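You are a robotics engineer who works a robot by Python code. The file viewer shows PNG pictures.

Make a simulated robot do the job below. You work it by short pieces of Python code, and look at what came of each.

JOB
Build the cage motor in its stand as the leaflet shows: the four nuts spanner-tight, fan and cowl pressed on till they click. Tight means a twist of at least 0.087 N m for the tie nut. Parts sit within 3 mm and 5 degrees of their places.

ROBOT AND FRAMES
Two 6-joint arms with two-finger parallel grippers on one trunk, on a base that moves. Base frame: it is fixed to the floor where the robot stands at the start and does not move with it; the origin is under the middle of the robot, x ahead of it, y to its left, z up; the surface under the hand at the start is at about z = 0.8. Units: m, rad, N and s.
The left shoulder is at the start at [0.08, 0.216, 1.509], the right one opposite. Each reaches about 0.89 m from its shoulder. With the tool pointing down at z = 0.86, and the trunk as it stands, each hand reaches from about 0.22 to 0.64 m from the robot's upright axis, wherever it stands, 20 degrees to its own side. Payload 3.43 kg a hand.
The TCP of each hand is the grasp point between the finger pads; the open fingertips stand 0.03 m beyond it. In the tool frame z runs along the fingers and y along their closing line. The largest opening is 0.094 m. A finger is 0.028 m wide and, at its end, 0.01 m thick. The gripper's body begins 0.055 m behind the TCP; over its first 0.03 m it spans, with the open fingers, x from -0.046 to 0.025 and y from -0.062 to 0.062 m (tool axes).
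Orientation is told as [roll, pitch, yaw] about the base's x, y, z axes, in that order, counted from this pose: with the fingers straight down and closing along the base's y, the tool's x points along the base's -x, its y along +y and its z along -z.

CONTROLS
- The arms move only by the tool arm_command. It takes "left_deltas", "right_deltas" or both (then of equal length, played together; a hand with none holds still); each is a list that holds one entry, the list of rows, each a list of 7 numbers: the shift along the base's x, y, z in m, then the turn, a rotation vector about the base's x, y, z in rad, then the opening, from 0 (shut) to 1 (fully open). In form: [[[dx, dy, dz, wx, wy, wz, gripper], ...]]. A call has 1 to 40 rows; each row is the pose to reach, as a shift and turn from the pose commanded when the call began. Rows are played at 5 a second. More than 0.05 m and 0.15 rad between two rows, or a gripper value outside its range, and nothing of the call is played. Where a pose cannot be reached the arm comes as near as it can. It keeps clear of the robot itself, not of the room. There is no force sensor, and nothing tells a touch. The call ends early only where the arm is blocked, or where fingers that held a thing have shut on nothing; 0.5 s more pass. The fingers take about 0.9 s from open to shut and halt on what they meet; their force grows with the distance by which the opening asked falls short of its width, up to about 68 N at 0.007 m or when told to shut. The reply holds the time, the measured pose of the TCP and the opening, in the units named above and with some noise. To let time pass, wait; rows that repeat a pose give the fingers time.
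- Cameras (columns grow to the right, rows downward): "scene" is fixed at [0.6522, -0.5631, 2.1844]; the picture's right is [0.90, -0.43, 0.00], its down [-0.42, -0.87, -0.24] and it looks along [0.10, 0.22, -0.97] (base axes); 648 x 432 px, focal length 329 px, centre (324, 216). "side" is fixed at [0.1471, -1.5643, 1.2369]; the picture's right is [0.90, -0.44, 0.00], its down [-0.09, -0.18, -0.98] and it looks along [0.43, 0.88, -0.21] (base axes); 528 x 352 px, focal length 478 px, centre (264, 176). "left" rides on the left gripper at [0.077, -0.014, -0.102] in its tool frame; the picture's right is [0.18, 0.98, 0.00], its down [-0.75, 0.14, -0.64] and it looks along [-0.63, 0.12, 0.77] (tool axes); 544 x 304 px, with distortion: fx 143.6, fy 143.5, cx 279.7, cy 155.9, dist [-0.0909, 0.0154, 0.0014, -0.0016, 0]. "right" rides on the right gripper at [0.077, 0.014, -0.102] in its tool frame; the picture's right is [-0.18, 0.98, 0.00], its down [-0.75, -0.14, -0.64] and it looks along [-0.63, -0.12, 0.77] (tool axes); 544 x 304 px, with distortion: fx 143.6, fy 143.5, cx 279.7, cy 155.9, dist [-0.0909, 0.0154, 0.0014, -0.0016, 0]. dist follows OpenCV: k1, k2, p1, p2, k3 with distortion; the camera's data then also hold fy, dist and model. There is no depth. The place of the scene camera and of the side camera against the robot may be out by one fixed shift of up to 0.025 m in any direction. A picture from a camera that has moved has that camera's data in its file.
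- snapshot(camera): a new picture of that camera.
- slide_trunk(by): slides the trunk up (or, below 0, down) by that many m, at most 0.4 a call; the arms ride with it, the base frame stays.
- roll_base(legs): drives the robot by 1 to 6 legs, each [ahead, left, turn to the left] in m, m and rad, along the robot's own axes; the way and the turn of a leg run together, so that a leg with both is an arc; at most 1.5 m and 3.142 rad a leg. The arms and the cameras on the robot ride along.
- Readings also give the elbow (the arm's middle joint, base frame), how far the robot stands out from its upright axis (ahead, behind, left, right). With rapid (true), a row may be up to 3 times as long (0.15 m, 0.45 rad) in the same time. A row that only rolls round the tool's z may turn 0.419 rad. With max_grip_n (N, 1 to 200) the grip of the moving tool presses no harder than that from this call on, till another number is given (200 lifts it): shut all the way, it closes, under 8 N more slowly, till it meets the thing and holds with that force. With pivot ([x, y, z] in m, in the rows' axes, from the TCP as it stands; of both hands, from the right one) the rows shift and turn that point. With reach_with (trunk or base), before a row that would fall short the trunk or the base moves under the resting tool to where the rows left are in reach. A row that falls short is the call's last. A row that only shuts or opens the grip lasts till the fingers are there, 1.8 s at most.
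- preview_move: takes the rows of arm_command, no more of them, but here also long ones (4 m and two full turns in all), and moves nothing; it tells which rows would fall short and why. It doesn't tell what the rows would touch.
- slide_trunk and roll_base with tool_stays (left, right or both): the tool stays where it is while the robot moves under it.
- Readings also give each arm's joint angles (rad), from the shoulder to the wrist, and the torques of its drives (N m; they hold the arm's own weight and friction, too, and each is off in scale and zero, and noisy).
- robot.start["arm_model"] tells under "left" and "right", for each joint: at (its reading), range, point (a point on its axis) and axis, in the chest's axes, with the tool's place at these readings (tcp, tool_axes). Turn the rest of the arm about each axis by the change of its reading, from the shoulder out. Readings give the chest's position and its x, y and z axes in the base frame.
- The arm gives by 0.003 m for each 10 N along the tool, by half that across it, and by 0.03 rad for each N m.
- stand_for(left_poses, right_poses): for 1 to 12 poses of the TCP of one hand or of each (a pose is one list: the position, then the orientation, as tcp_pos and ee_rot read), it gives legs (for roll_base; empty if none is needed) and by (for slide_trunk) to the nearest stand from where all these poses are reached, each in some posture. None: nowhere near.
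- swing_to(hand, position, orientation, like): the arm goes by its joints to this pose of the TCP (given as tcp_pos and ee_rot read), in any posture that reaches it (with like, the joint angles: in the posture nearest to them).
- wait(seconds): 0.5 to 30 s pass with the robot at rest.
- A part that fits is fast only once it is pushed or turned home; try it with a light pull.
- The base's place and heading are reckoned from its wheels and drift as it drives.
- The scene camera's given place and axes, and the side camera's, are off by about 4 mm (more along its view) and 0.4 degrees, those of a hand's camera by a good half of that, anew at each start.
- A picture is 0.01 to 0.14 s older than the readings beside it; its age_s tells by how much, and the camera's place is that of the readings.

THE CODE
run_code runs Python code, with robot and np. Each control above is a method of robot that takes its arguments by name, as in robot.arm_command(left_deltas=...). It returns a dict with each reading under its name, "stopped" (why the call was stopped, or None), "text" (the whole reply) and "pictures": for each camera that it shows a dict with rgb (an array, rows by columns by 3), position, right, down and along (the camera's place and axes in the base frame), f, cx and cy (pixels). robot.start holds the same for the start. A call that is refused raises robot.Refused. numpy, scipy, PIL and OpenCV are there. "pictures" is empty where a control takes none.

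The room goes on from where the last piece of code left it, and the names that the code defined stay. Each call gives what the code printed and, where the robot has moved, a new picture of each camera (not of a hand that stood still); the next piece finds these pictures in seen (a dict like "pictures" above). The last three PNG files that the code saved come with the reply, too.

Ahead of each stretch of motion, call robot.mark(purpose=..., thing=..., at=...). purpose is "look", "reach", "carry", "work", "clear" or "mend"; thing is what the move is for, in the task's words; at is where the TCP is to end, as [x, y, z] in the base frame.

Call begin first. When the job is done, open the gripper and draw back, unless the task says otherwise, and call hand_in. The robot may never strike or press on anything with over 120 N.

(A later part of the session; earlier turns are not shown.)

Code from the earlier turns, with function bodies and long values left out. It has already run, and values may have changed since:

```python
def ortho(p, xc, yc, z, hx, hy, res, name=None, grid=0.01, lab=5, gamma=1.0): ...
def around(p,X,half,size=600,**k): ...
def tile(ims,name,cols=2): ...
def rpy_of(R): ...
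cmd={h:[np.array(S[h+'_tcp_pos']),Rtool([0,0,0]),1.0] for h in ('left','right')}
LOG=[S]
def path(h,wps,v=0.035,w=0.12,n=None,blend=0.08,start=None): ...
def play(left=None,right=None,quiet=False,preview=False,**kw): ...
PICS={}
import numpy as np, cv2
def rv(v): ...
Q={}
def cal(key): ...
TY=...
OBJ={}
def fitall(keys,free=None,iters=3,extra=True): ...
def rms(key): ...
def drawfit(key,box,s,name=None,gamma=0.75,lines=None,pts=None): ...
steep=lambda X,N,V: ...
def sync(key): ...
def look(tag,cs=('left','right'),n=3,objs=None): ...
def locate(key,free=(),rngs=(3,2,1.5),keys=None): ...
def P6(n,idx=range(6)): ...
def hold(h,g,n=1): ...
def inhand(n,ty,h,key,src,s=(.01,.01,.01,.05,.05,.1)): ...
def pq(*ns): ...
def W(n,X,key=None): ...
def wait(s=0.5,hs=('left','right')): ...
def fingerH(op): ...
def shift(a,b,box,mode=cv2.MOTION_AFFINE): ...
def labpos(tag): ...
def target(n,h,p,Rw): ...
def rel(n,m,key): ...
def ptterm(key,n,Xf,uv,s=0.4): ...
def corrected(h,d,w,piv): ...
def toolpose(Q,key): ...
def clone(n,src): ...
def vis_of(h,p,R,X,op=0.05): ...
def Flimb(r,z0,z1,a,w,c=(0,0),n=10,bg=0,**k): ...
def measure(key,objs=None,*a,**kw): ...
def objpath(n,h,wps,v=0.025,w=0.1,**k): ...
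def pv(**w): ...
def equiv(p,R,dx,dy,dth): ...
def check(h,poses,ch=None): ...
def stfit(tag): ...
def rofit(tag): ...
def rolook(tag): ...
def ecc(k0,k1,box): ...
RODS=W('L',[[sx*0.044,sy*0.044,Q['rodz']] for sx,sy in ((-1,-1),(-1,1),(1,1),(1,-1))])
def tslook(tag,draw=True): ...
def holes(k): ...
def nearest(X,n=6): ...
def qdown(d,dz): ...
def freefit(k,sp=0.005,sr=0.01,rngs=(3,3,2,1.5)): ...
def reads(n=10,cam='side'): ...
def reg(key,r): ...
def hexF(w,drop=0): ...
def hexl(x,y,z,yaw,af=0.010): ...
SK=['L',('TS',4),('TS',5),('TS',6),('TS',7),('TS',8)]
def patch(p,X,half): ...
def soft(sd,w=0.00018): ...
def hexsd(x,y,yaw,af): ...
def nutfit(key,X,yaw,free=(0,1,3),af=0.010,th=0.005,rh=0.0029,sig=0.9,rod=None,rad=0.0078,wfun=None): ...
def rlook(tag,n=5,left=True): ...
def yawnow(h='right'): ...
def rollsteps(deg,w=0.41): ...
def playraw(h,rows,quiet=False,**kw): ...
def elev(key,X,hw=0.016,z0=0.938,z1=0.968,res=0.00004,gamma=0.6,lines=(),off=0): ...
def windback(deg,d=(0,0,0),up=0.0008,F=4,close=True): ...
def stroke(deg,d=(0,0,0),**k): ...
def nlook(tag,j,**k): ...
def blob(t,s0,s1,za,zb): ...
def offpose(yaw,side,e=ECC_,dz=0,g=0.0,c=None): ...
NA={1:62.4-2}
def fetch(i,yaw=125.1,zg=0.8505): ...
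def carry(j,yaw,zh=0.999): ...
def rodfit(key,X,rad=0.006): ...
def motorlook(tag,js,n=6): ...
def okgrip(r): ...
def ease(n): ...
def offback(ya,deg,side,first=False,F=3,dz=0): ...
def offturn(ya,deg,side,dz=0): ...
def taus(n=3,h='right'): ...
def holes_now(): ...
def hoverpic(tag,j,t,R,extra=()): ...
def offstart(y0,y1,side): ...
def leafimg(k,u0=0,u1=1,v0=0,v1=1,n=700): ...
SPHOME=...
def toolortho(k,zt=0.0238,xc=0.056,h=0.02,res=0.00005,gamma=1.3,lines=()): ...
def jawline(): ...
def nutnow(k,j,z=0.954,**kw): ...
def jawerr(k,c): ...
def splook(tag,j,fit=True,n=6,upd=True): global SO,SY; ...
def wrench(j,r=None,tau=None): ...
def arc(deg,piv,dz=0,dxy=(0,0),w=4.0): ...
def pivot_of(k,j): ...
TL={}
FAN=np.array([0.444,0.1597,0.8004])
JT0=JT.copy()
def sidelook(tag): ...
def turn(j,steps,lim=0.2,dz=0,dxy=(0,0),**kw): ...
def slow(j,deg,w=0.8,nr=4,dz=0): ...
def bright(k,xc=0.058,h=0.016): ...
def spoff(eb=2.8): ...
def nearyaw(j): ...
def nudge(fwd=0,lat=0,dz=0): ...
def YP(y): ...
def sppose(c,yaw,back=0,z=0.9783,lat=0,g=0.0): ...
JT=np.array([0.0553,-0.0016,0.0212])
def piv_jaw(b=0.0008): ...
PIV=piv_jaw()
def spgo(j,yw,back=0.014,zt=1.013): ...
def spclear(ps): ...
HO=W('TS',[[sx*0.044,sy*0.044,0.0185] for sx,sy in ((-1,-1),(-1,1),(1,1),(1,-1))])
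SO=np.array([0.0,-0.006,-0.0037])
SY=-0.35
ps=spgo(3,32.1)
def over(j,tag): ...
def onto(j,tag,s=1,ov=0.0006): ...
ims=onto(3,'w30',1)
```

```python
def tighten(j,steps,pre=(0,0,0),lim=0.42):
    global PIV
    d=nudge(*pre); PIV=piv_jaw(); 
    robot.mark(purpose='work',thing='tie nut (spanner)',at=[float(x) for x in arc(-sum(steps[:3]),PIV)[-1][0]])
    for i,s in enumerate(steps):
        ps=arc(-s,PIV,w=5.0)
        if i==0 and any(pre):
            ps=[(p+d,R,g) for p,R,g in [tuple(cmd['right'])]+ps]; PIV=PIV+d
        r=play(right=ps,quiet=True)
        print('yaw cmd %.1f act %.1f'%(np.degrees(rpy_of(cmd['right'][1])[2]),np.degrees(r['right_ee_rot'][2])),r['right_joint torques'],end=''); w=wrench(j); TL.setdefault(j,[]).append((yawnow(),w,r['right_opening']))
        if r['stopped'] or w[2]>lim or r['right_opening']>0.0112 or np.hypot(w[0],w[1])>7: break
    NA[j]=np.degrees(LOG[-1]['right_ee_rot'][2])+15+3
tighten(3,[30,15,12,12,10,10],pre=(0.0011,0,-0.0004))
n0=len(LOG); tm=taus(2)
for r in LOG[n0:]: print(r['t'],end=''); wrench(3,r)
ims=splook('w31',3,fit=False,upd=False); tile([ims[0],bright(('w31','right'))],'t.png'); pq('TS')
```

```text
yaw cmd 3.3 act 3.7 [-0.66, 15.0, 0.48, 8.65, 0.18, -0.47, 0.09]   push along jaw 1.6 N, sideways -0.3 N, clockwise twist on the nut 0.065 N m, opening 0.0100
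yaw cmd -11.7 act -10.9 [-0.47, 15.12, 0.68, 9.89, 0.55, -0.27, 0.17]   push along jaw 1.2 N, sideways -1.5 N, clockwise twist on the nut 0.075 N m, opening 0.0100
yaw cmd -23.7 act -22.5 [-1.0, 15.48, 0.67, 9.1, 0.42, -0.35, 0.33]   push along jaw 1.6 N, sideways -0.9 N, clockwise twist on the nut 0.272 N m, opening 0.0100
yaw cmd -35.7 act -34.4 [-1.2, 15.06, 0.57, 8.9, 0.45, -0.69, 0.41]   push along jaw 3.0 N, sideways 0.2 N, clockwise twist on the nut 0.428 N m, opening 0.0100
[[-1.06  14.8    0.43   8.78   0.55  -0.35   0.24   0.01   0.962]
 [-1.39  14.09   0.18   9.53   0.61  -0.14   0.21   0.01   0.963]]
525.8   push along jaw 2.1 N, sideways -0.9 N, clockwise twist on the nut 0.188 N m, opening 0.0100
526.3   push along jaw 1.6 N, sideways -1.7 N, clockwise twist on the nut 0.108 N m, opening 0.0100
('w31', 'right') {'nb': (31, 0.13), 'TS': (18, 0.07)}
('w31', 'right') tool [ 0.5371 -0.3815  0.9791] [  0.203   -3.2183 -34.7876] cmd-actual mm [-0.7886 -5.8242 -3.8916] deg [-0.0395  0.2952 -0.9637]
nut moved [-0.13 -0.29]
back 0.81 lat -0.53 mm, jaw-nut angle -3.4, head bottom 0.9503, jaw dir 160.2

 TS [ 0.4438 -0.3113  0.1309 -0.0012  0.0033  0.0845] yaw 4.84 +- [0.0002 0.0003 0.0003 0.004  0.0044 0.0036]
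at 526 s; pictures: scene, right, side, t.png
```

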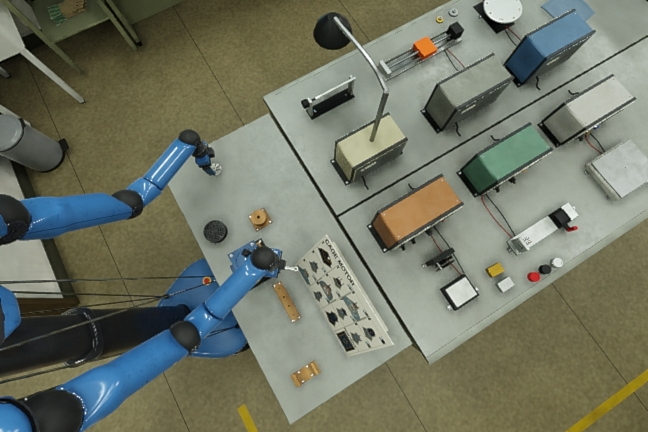

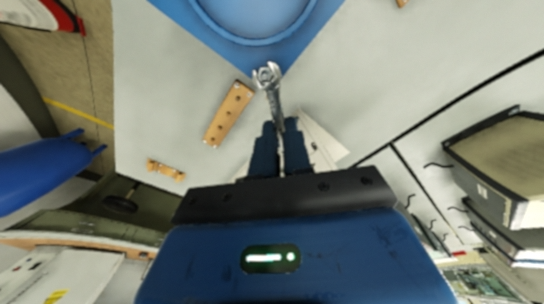

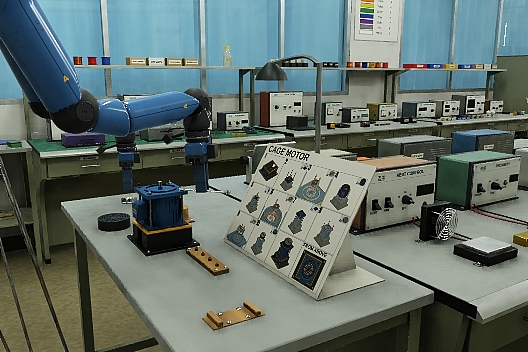

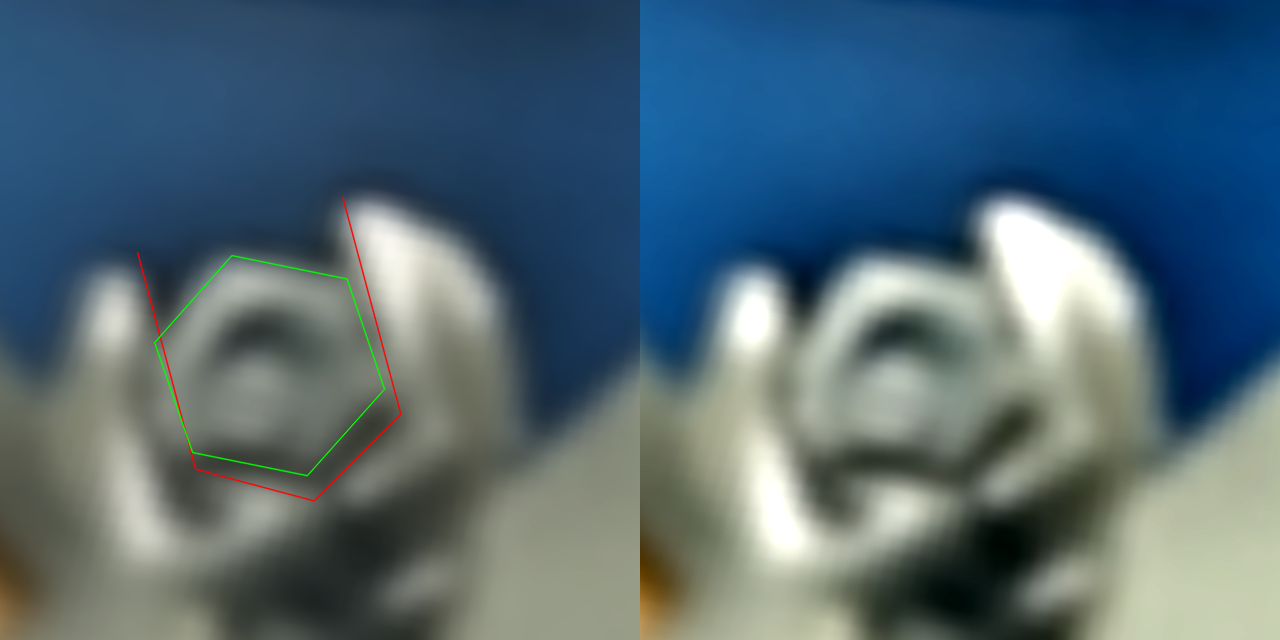

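```python
turn(3,[6])
NA[3]=np.degrees(LOG[-1]['right_ee_rot'][2])+15+3
HO=W('TS',[[sx*0.044,sy*0.044,0.0185] for sx,sy in ((-1,-1),(-1,1),(1,1),(1,-1))]); RODS[0,:2]=HO[0,:2]+[-0.0003,-0.0005]
SO=np.array([0.0,-0.0062,-0.0037]); SY=-0.35; print(NA)
ps=spgo(0,-75.4,zt=1.002); print(len(ps))
if check('right',ps) and spclear(ps):
    robot.mark(purpose='reach',thing='tie nut (spanner)',at=[float(x) for x in ps[-1][0]])
    r=play(right=ps); j=0; ims=splook('w32',0); tile(ims,'t.png'); sidelook('w32')
```

```text
yaw cmd -41.7 act -40.6 [-0.45, 14.24, 0.54, 8.18, 0.0, -0.8, 0.32]   push along jaw 2.0 N, sideways 2.2 N, clockwise twist on the nut 0.434 N m, opening 0.0100
{1: np.float64(148.0041237151838), 3: np.float64(-22.56541189526228), 2: np.float64(57.24760896646139), 0: np.float64(-120.54119486263306)}
15
right rows 15 max err 0.0 min margin 0.153 at 12 min elbow 1.34 last q [-0.3375  0.023   0.      1.7845 -0.0535 -1.8123  1.6512]
least height over shaft/rods 0.0077
right t=530.4 pos [0.4249, -0.4213, 0.9826] cmd [ 0.4256 -0.4297  0.9803] rot [0.0, -0.057, -1.314] open 0.01 
   q [-0.36, 0.037, 0.0, 1.78, -0.059, -1.822, 1.665] tau [-0.3, 9.53, 0.54, 9.71, 0.07, -0.05, 0.01]
chest [-0.0005, -0.3266, 1.5077] [-0.839, 0.001]
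('w32', 'right') {'nb': (13, 0.09), 'TS': (23, 0.28)}
('w32', 'right') tool [ 0.426  -0.4244  0.9836] [  0.0265  -3.3024 -75.2579] cmd-actual mm [-0.4589 -5.2523 -3.299 ] deg [ 0.2861  0.1013 -0.4935]
('w32', 'right') nut 0 [-0.34 -0.02] angle -119.5 was -120.5 0.17
back 15.30 lat -0.05 mm, jaw-nut angle -0.7, head bottom 0.9546, jaw dir 119.7
at 530 s; pictures: scene, right, side, t.png, a.png
```

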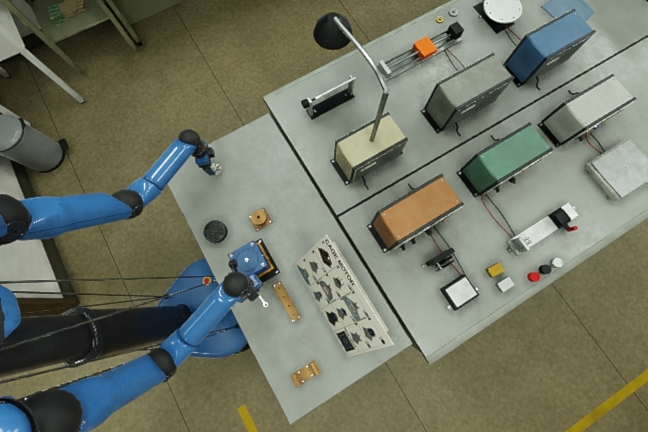

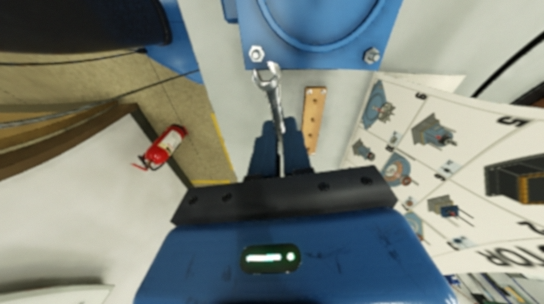

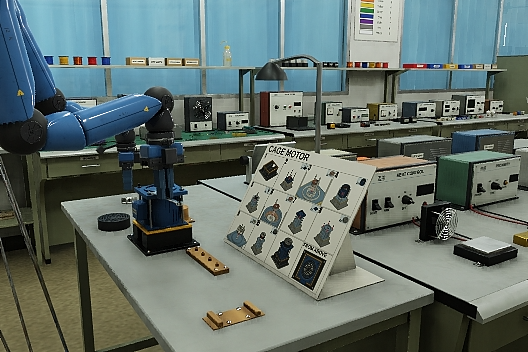

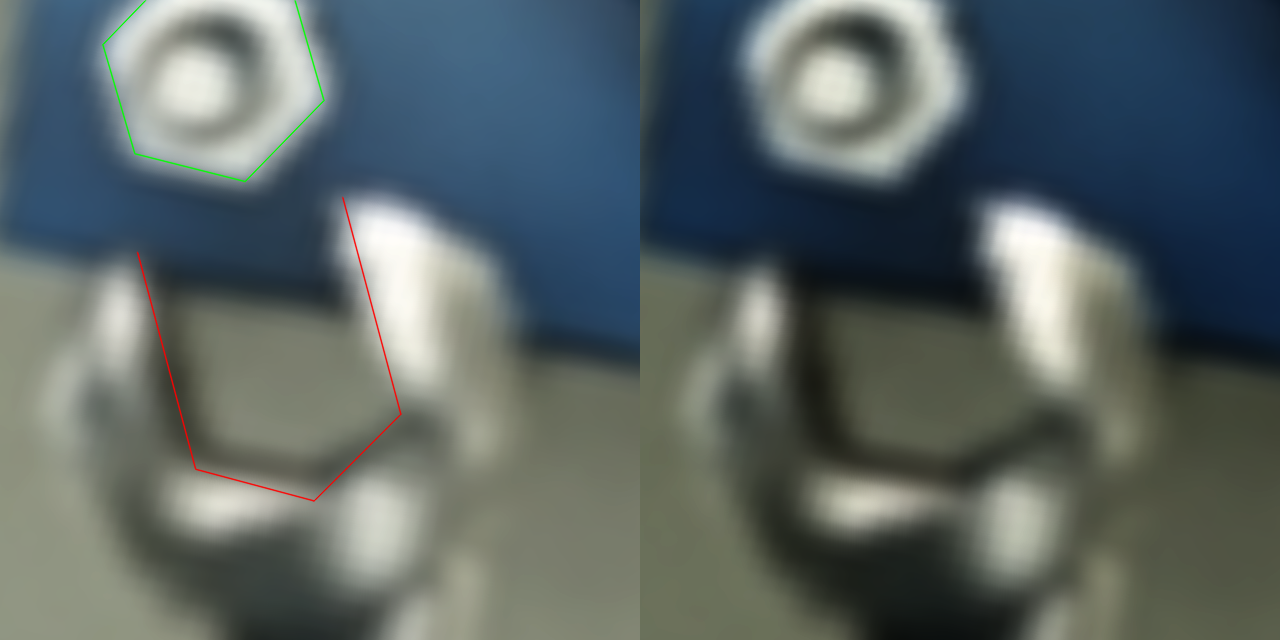

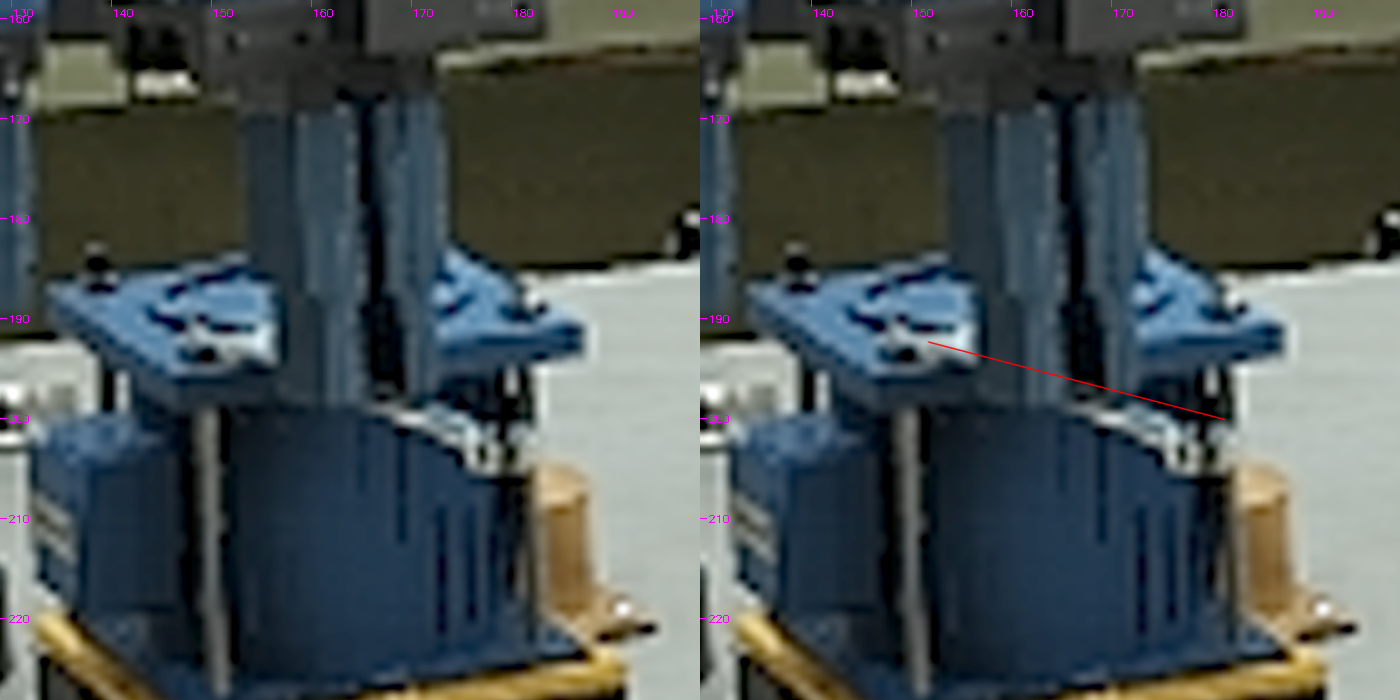

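```python
ims=over(0,'w33'); tile([ims[0],bright(('w33','right'))],'t.png')
```

```text
right t=531.8 pos [0.419, -0.4091, 0.9852] cmd [ 0.4193 -0.4175  0.9805] rot [0.006, -0.051, -1.305] open 0.01 
   q [-0.394, 0.028, 0.0, 1.792, -0.054, -1.824, 1.691] tau [-0.51, 10.19, 0.53, 9.79, 0.09, -0.09, 0.02]
chest [-0.0006, -0.3267, 1.5077] [-0.839, 0.001]
   push along jaw -0.1 N, sideways -0.1 N, clockwise twist on the nut -0.016 N m, opening 0.0100
('w33', 'right') {'nb': (12, 0.06), 'TS': (24, 0.21)}
('w33', 'right') tool [ 0.4191 -0.4116  0.985 ] [  0.2974  -2.98   -74.7997] cmd-actual mm [ 0.1718 -5.8939 -4.5036] deg [-0.0966  0.2815 -0.232 ]
nut moved [0.02 0.5 ]
back 0.93 lat 0.12 mm, jaw-nut angle -0.3, head bottom 0.9564, jaw dir 120.2
at 532 s; pictures: scene, right, side, t.png
```

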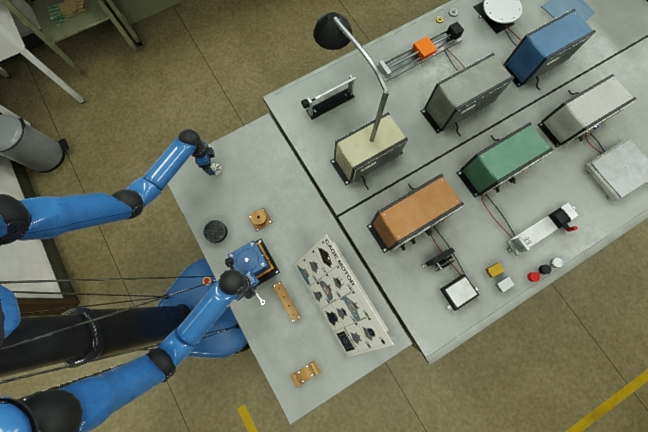

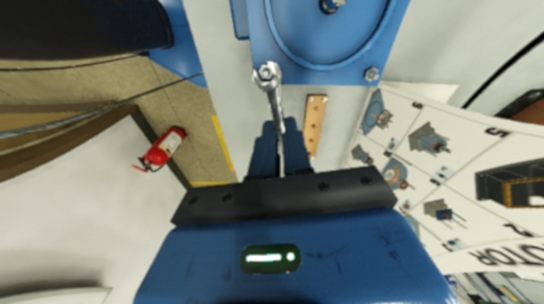

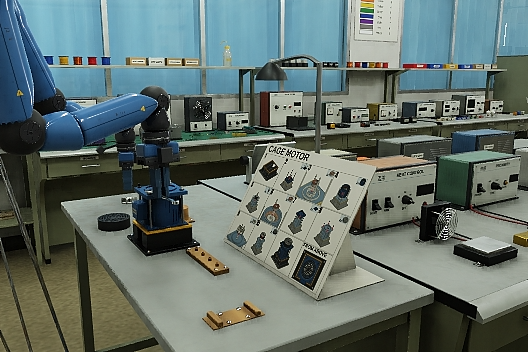

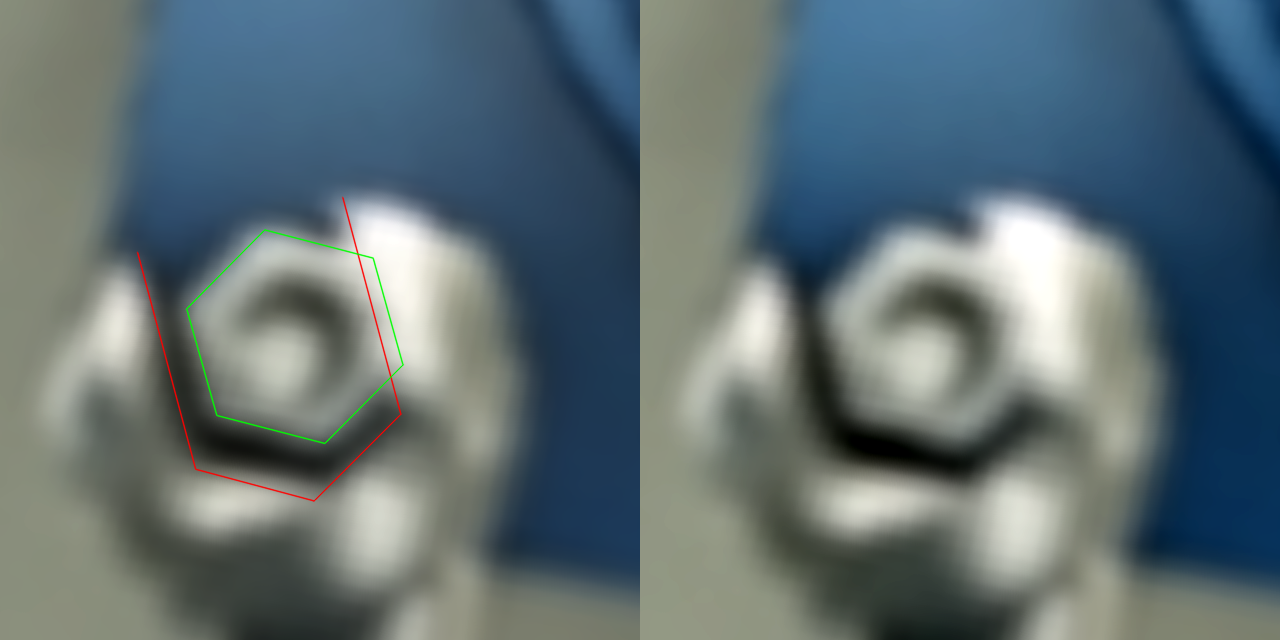

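```python
SO[2]=-0.004
ims=onto(0,'w34',-1,0.0005); tile([ims[0],bright(('w34','right'))],'t.png')
```

```text
right t=532.9 pos [0.4196, -0.4095, 0.9797] cmd [ 0.42   -0.4176  0.9756] rot [0.004, -0.051, -1.298] open 0.01 
   q [-0.393, 0.03, 0.0, 1.773, -0.052, -1.806, 1.682] tau [-0.78, 10.03, 0.59, 9.7, 0.03, -0.04, 0.03]
chest [-0.0009, -0.3269, 1.5077] [-0.839, 0.001]
   push along jaw -0.3 N, sideways -0.3 N, clockwise twist on the nut -0.020 N m, opening 0.0100
('w34', 'right') {'nb': (11, 0.19), 'TS': (24, 0.15)}
('w34', 'right') tool [ 0.4202 -0.4114  0.9799] [  0.2918  -2.9695 -74.2801] cmd-actual mm [-0.2243 -6.2303 -4.2541] deg [-0.1072  0.2727 -0.4898]
nut moved [-0.09 -0.11]
back 1.12 lat -0.52 mm, jaw-nut angle 0.2, head bottom 0.9512, jaw dir 120.7
at 533 s; pictures: scene, right, side, t.png
```

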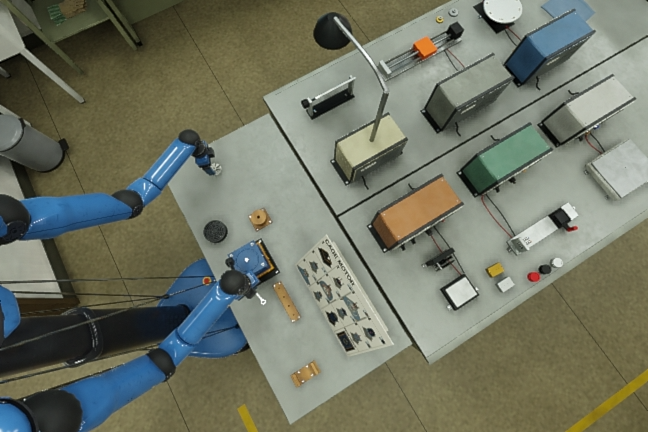

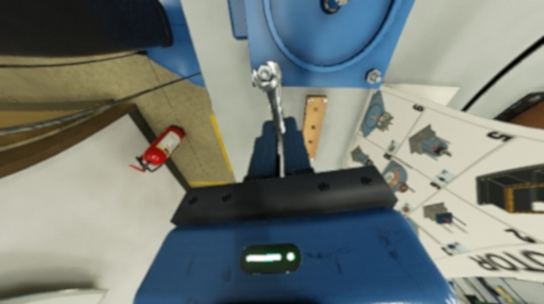

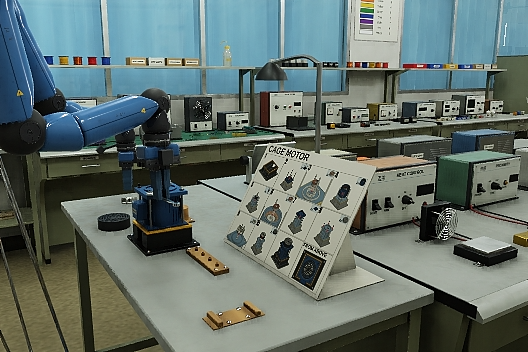

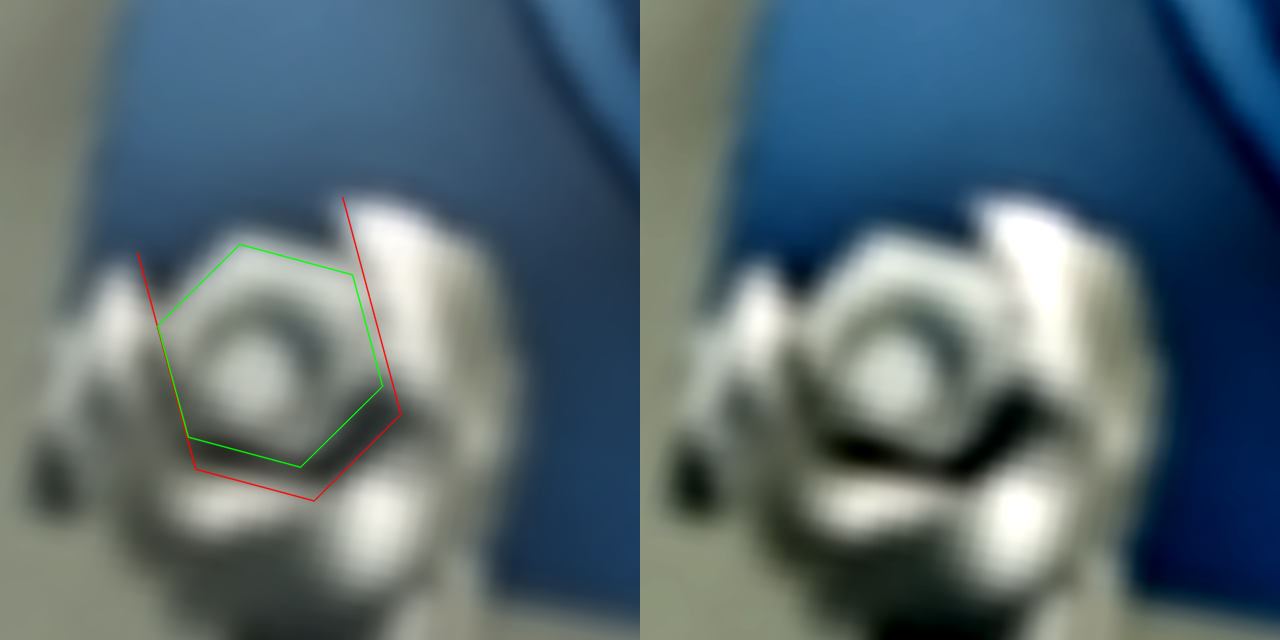

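```python
tighten(0,[9,14,12,10,10,8],pre=(0.0002,0,-0.001),lim=0.44)
n0=len(LOG); tm=taus(2)
for r in LOG[n0:]: print(r['t'],end=''); wrench(0,r)
ims=splook('w35',0,fit=False,upd=False); tile([ims[0],bright(('w35','right'))],'t.png'); pq('TS')
```

```text
yaw cmd -83.8 act -82.8 [-0.9, 9.64, 0.41, 8.78, 0.31, -0.39, 0.15]   push along jaw 1.1 N, sideways 1.2 N, clockwise twist on the nut 0.198 N m, opening 0.0100
yaw cmd -97.8 act -97.3 [-1.81, 8.28, 0.66, 8.75, 0.58, -0.47, 0.17]   push along jaw 1.9 N, sideways 2.1 N, clockwise twist on the nut 0.277 N m, opening 0.0100
yaw cmd -109.8 act -108.5 [-1.92, 7.18, 0.43, 9.15, 0.56, -0.12, 0.3]   push along jaw 2.2 N, sideways 1.1 N, clockwise twist on the nut 0.358 N m, opening 0.0100
yaw cmd -119.8 act -118.5 [-0.4, 7.6, 0.33, 9.29, 0.45, -0.44, 0.37]   push along jaw 0.6 N, sideways 2.3 N, clockwise twist on the nut 0.470 N m, opening 0.0100
[[-0.11   8.2    0.53   9.14   0.4   -0.39   0.23   0.01   2.508]
 [-0.18   7.9    0.46   9.45   0.33  -0.2    0.15   0.01   2.513]]
537.3   push along jaw 0.4 N, sideways 1.8 N, clockwise twist on the nut 0.306 N m, opening 0.0100
537.9   push along jaw 0.6 N, sideways 1.0 N, clockwise twist on the nut 0.181 N m, opening 0.0100
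('w35', 'right') {'nb': (23, 0.19), 'TS': (18, 0.15)}
('w35', 'right') tool [ 0.3782 -0.4076  0.9787] [   0.0734   -2.9199 -118.9782] cmd-actual mm [-0.2249 -6.0303 -4.062 ] deg [-0.0339  0.1031 -0.7803]
nut moved [ 0.16 -0.01]
back 0.54 lat 0.02 mm, jaw-nut angle -3.5, head bottom 0.9501, jaw dir 76.0

 TS [ 0.4435 -0.3111  0.1309 -0.0012  0.0033  0.089 ] yaw 5.10 +- [0.0003 0.0003 0.0003 0.004  0.0044 0.0038]
at 538 s; pictures: scene, right, side, t.png
```

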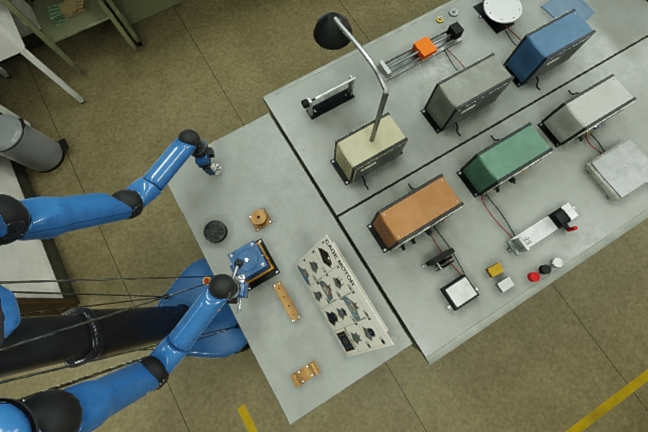

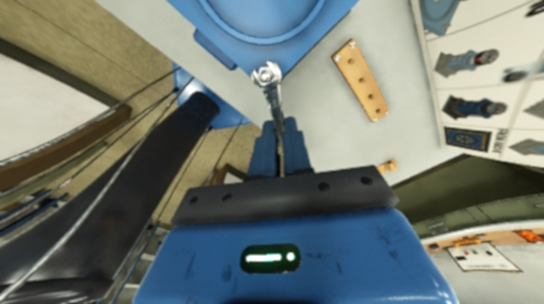

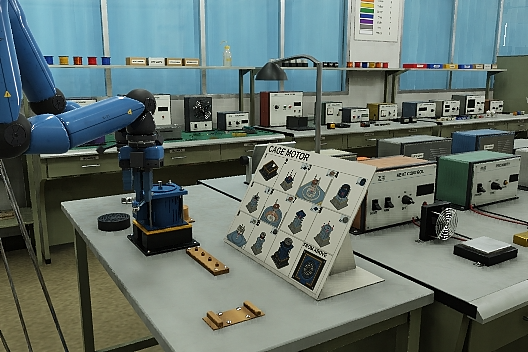

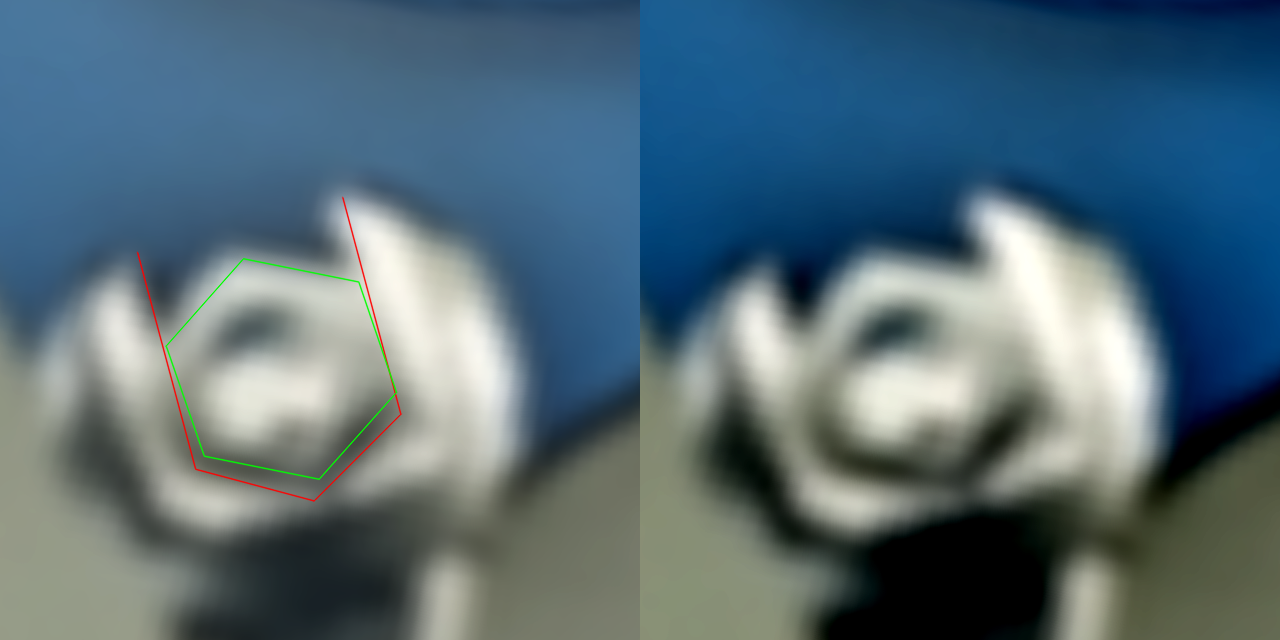

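```python
look('x1',('left',),8); kl=('x1','left'); PICS[kl]['skip']=SK+['S']; locate(kl,rngs=(3,2.5,1.5)); sync(kl)
ims=[around(cal(kl),FAN+[0,0,0.008],32,700,gamma=1.5),ortho(cal(kl),0.444,0.1597,0.8144,0.042,0.042,0.00012,grid=0.005,gamma=1.5)]
tile(ims,'t.png'); print(cal(kl)['position']); print(SPHOME)
print(TY.keys()); print(OBJ['cowl']); pq('cowl')
```

```text
('x1', 'left') {'stand': (1, 0.57), 'standb': (13, 0.11), 'cowl': (18, 0.21), 'rh': (21, 0.74), 'fing': (36, 0.17)}
('x1', 'left') tool [0.4436 0.1603 0.8836] [ -0.0318  -0.1871 -12.7526] cmd-actual mm [-0.5942 -2.3328  1.3785] deg [0.0719 0.1756 0.2527]
[0.3664 0.1631 0.9869]
[array([ 0.4623, -0.7928,  0.8363]), array([[ 0.9965,  0.0837,  0.    ],
       [ 0.0837, -0.9965,  0.    ],
       [ 0.    ,  0.    , -1.    ]]), array([ 0.463 , -0.7863,  0.8403]), array([[ 0.9957,  0.0928, -0.0028],
       [ 0.0928, -0.9957,  0.    ],
       [-0.0028, -0.0003, -1.    ]])]
dict_keys(['stand', 'standb', 'ls', 'ts', 'stator', 'cowl', 'nb', 'rh', 'rotor', 'bear', 'label', 'tmpstH', 'tmpS', 'tmpstator', 'tmprotor', 'tmpstg2', 'tmpstator2', 'rotorH', 'tmproH', 'shaft', 'tmpRo', 'nut', 'ts2'])
{'ty': 'cowl', 'frame': 'table', 'pn': 'cowl', 'group': 'cowl'}

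 cowl [ 0.3468 -0.1142 -0.      0.      0.      0.    ] yaw 0.00 +- [0.0003 0.0003 0.     0.     0.     0.    ]
at 538 s; pictures: t.png
```

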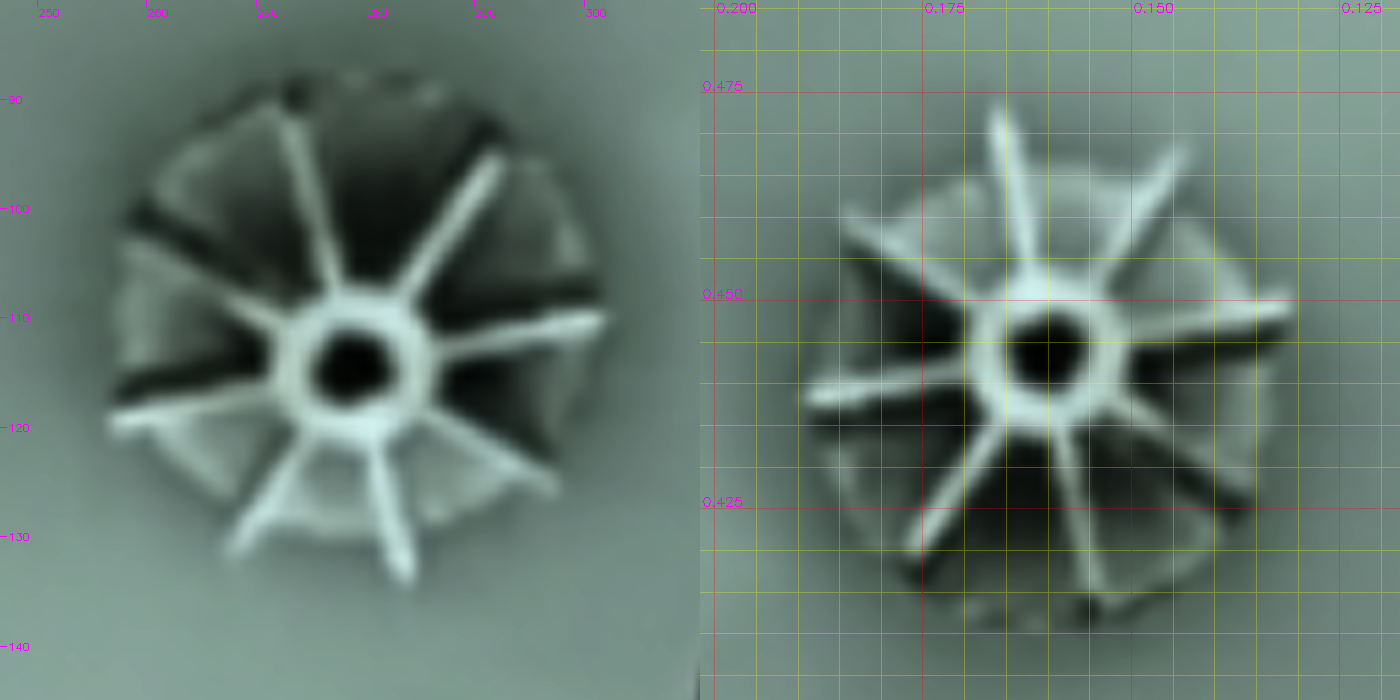

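```python
Jw=SPHOME[2]+SPHOME[3]@JT0; PITCH=-3.5; yh=np.degrees(rpy_of(SPHOME[3])[2]); th=Jw-YP(yh)@JT; PH=th+(SPHOME[0]-SPHOME[2]); RH=YP(-175.2); print(yh,th,PH)
PITCH=-3.0; A,y0=spoff(); PITCH=-3.5
wp=[(np.array([0.385,-0.49,0.99]),YP(-130),0),(np.array([0.455,-0.765,0.905]),YP(-172),0),(PH+[0,0,0.014],RH,0)]
ps=A[:4]+path('right',wp,v=0.03,w=0.13,start=A[3]); print(len(ps))
if check('right',ps):
    robot.mark(purpose='carry',thing='spanner',at=[float(x) for x in PH])
    r=play(right=ps); look('w36',('right',),6); k=('w36','right'); PICS[k]['skip']=SK+['S']; locate(k,rngs=(3,2.5,1.5)); t,R=sync(k)
    ims=[]
    for kk in [('w1','right'),('w2','right'),('w3','right'),k]:
        print(kk,toolpose(Q,kk)[0]); ims.append(ortho(cal(kk),0.46,-0.7865,0.814,0.09,0.045,0.0002,grid=0.01,gamma=0.9))
    tile(ims,'t.png',4); sidelook('w36')
```

```text
-174.6774146580259 [ 0.4642 -0.7861  0.8409] [ 0.4635 -0.7927  0.8369]
21
right rows 21 max err 0.0 min margin 0.125 at 6 min elbow 0.84 last q [ 0.57    0.4097  0.      0.8381 -0.0383 -1.2969  2.5033]
right t=542.4 pos [0.4628, -0.7821, 0.8548] cmd [ 0.4635 -0.7927  0.8509] rot [-0.001, -0.064, -3.049] open 0.01 
   q [0.55, 0.379, 0.0, 0.908, -0.038, -1.335, 2.513] tau [-0.2, 15.23, 0.41, 9.31, 0.01, -0.28, 0.0]
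chest [-0.0004, -0.3262, 1.5088] [-0.839, 0.001]
('w36', 'right') {'stand': (1, 0.19), 'standb': (12, 0.12), 'nb': (21, 0.27)}
('w36', 'right') tool [ 0.4631 -0.7854  0.8551] [  -0.0413   -3.6107 -174.6173] cmd-actual mm [ 0.4575 -7.2489 -4.1753] deg [-0.0312 -0.114  -0.5801]
('w1', 'right') [ 0.4627 -0.7857  0.8671]
('w2', 'right') [ 0.4628 -0.7871  0.8394]
('w3', 'right') [ 0.463  -0.7863  0.8403]
('w36', 'right') [ 0.4631 -0.7854  0.8551]
at 542 s; pictures: scene, right, side, t.png, a.png
```

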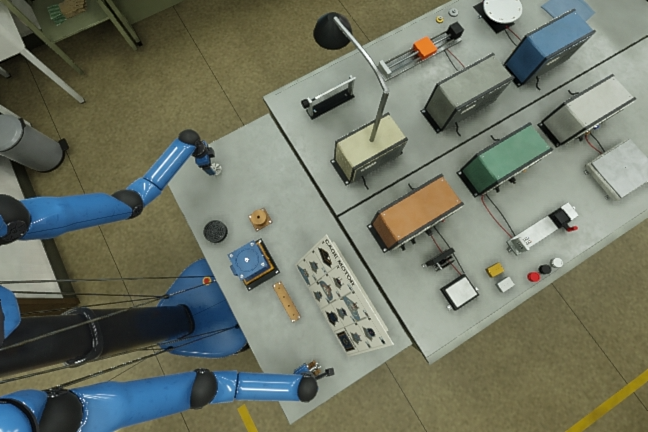

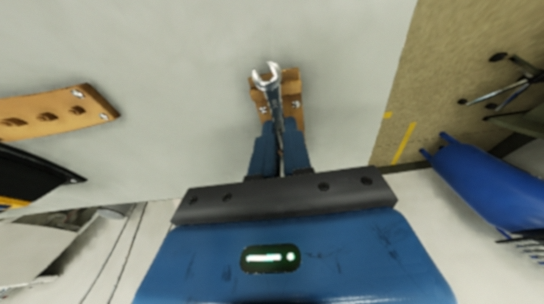

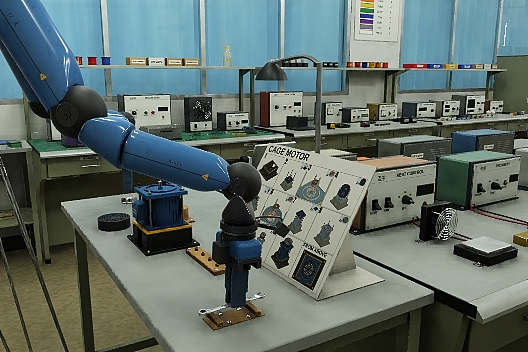

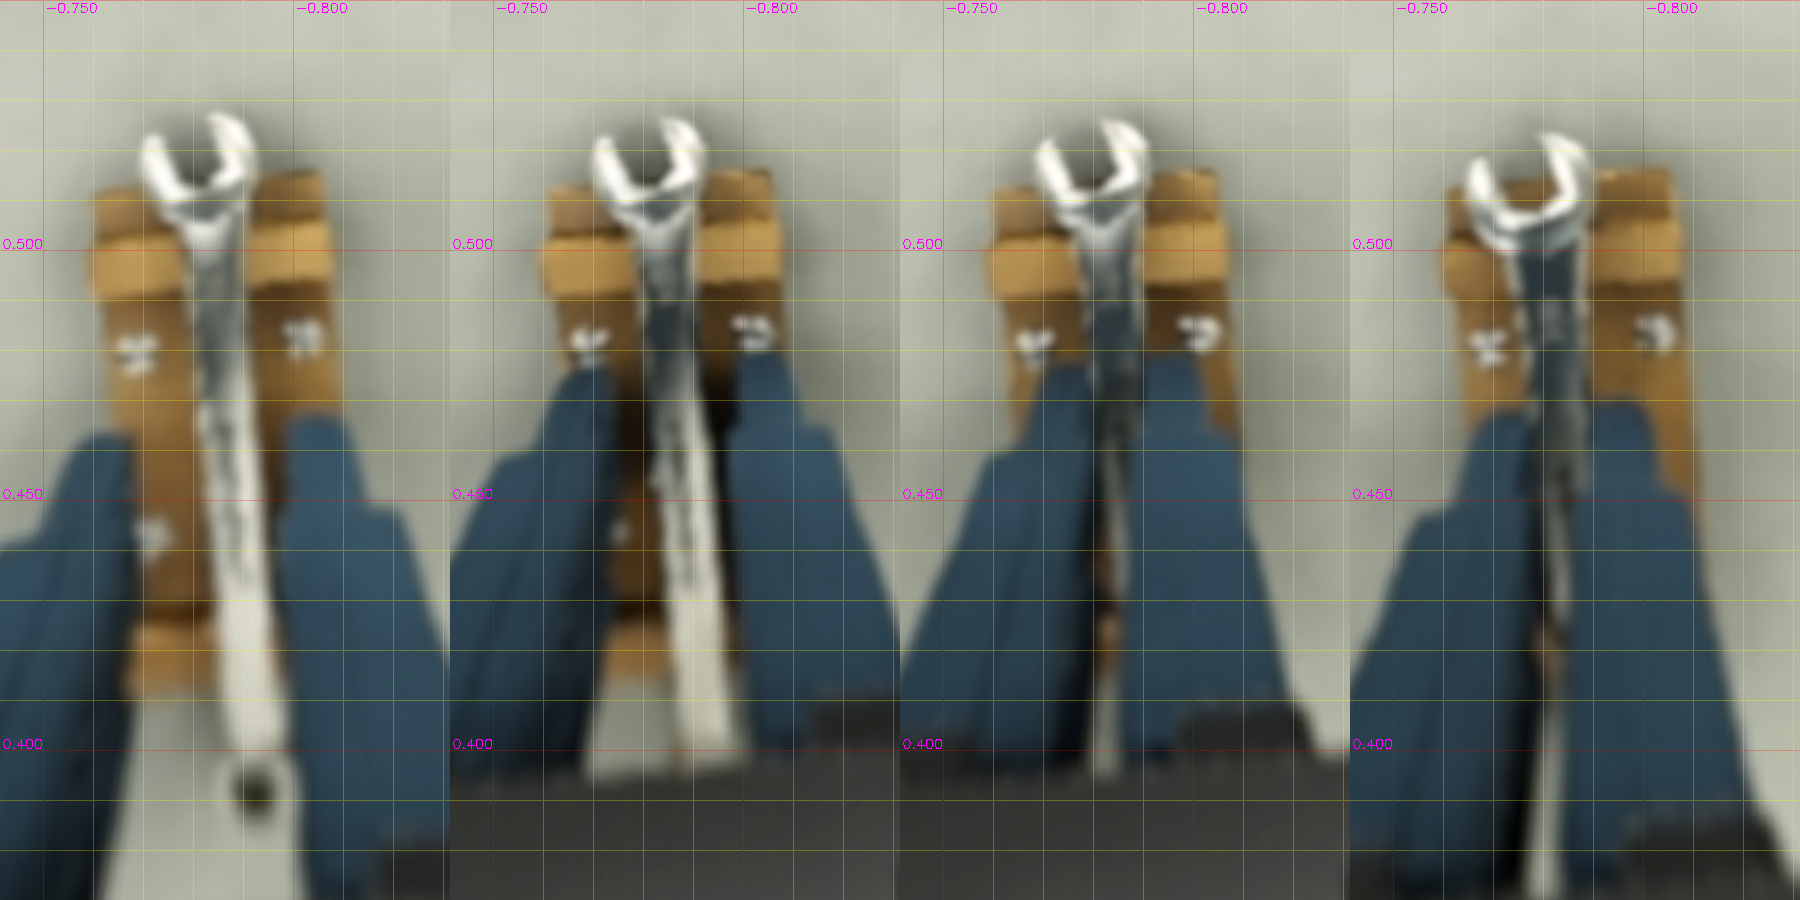

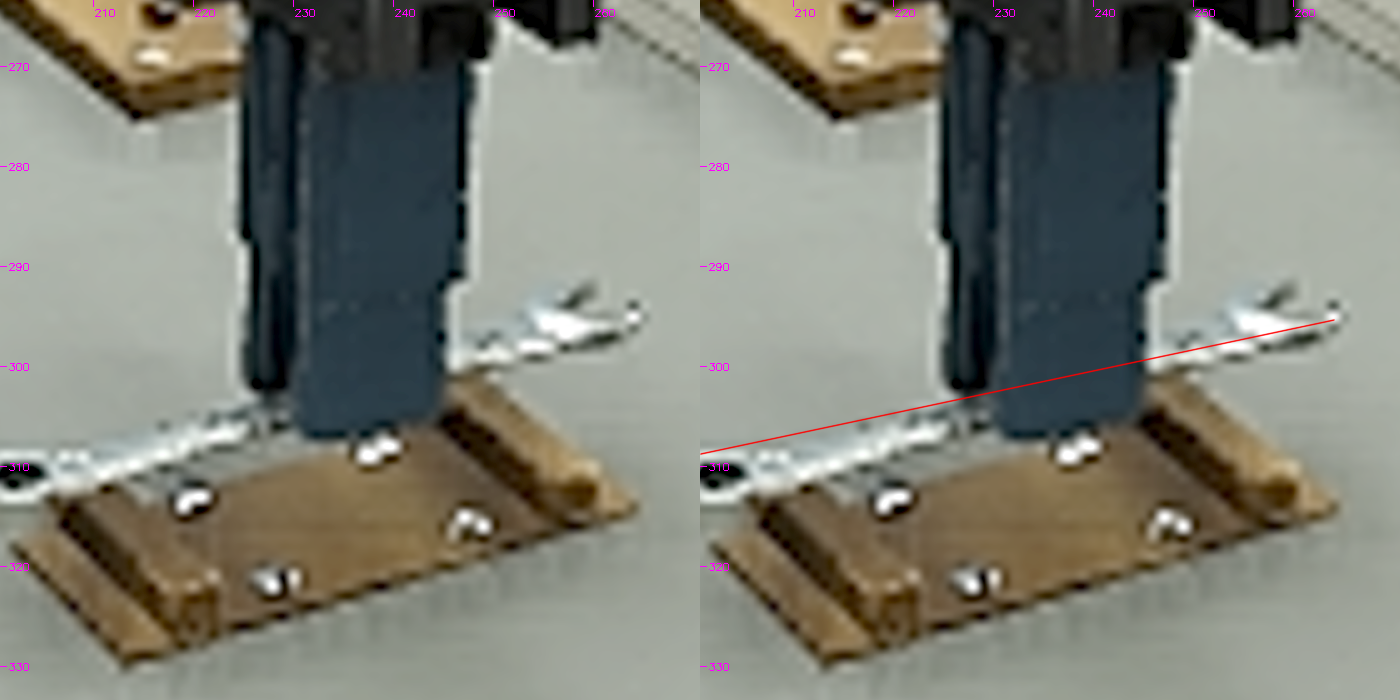

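```python
p=PH+[0.001,-0.0005,0.0008]
r=play(right=path('right',[(p,None,None)],v=0.004))
robot.mark(purpose='clear',thing='spanner',at=[float(x) for x in p+[0,0,0.06]])
r=play(right=hold('right',0.28,1))
look('w37',('right',),4); k=('w37','right'); PICS[k]['skip']=SK+['S']; locate(k,rngs=(3,2.5,1.5)); t,R=sync(k); sidelook('w37')
```

```text
right t=544.0 pos [0.4658, -0.7843, 0.8422] cmd [ 0.4645 -0.7932  0.8377] rot [0.002, -0.068, -3.049] open 0.01 
   q [0.548, 0.424, 0.0, 0.789, -0.044, -1.269, 2.519] tau [-0.16, 14.66, 0.56, 7.48, 0.26, 0.03, 0.07]
chest [-0.0018, -0.3245, 1.5074] [-0.839, 0.001]
right t=544.8 pos [0.4652, -0.7847, 0.8408] cmd [ 0.4645 -0.7932  0.8377] rot [0.005, -0.065, -3.049] open 0.0262 
   q [0.548, 0.419, 0.0, 0.794, -0.044, -1.262, 2.519] tau [-0.04, 15.09, 0.81, 8.99, 0.08, -0.1, 0.01]
chest [-0.0013, -0.3264, 1.5073] [-0.839, 0.001]
('w37', 'right') {'standb': (11, 0.15), 'nb': (17, 0.13)}
('w37', 'right') tool [ 0.4658 -0.7875  0.8415] [   0.333    -3.6588 -174.662 ] cmd-actual mm [-1.2194 -5.6929 -3.8392] deg [ 0.345  -0.1288 -0.5588]
at 545 s; pictures: scene, right, side, a.png
```

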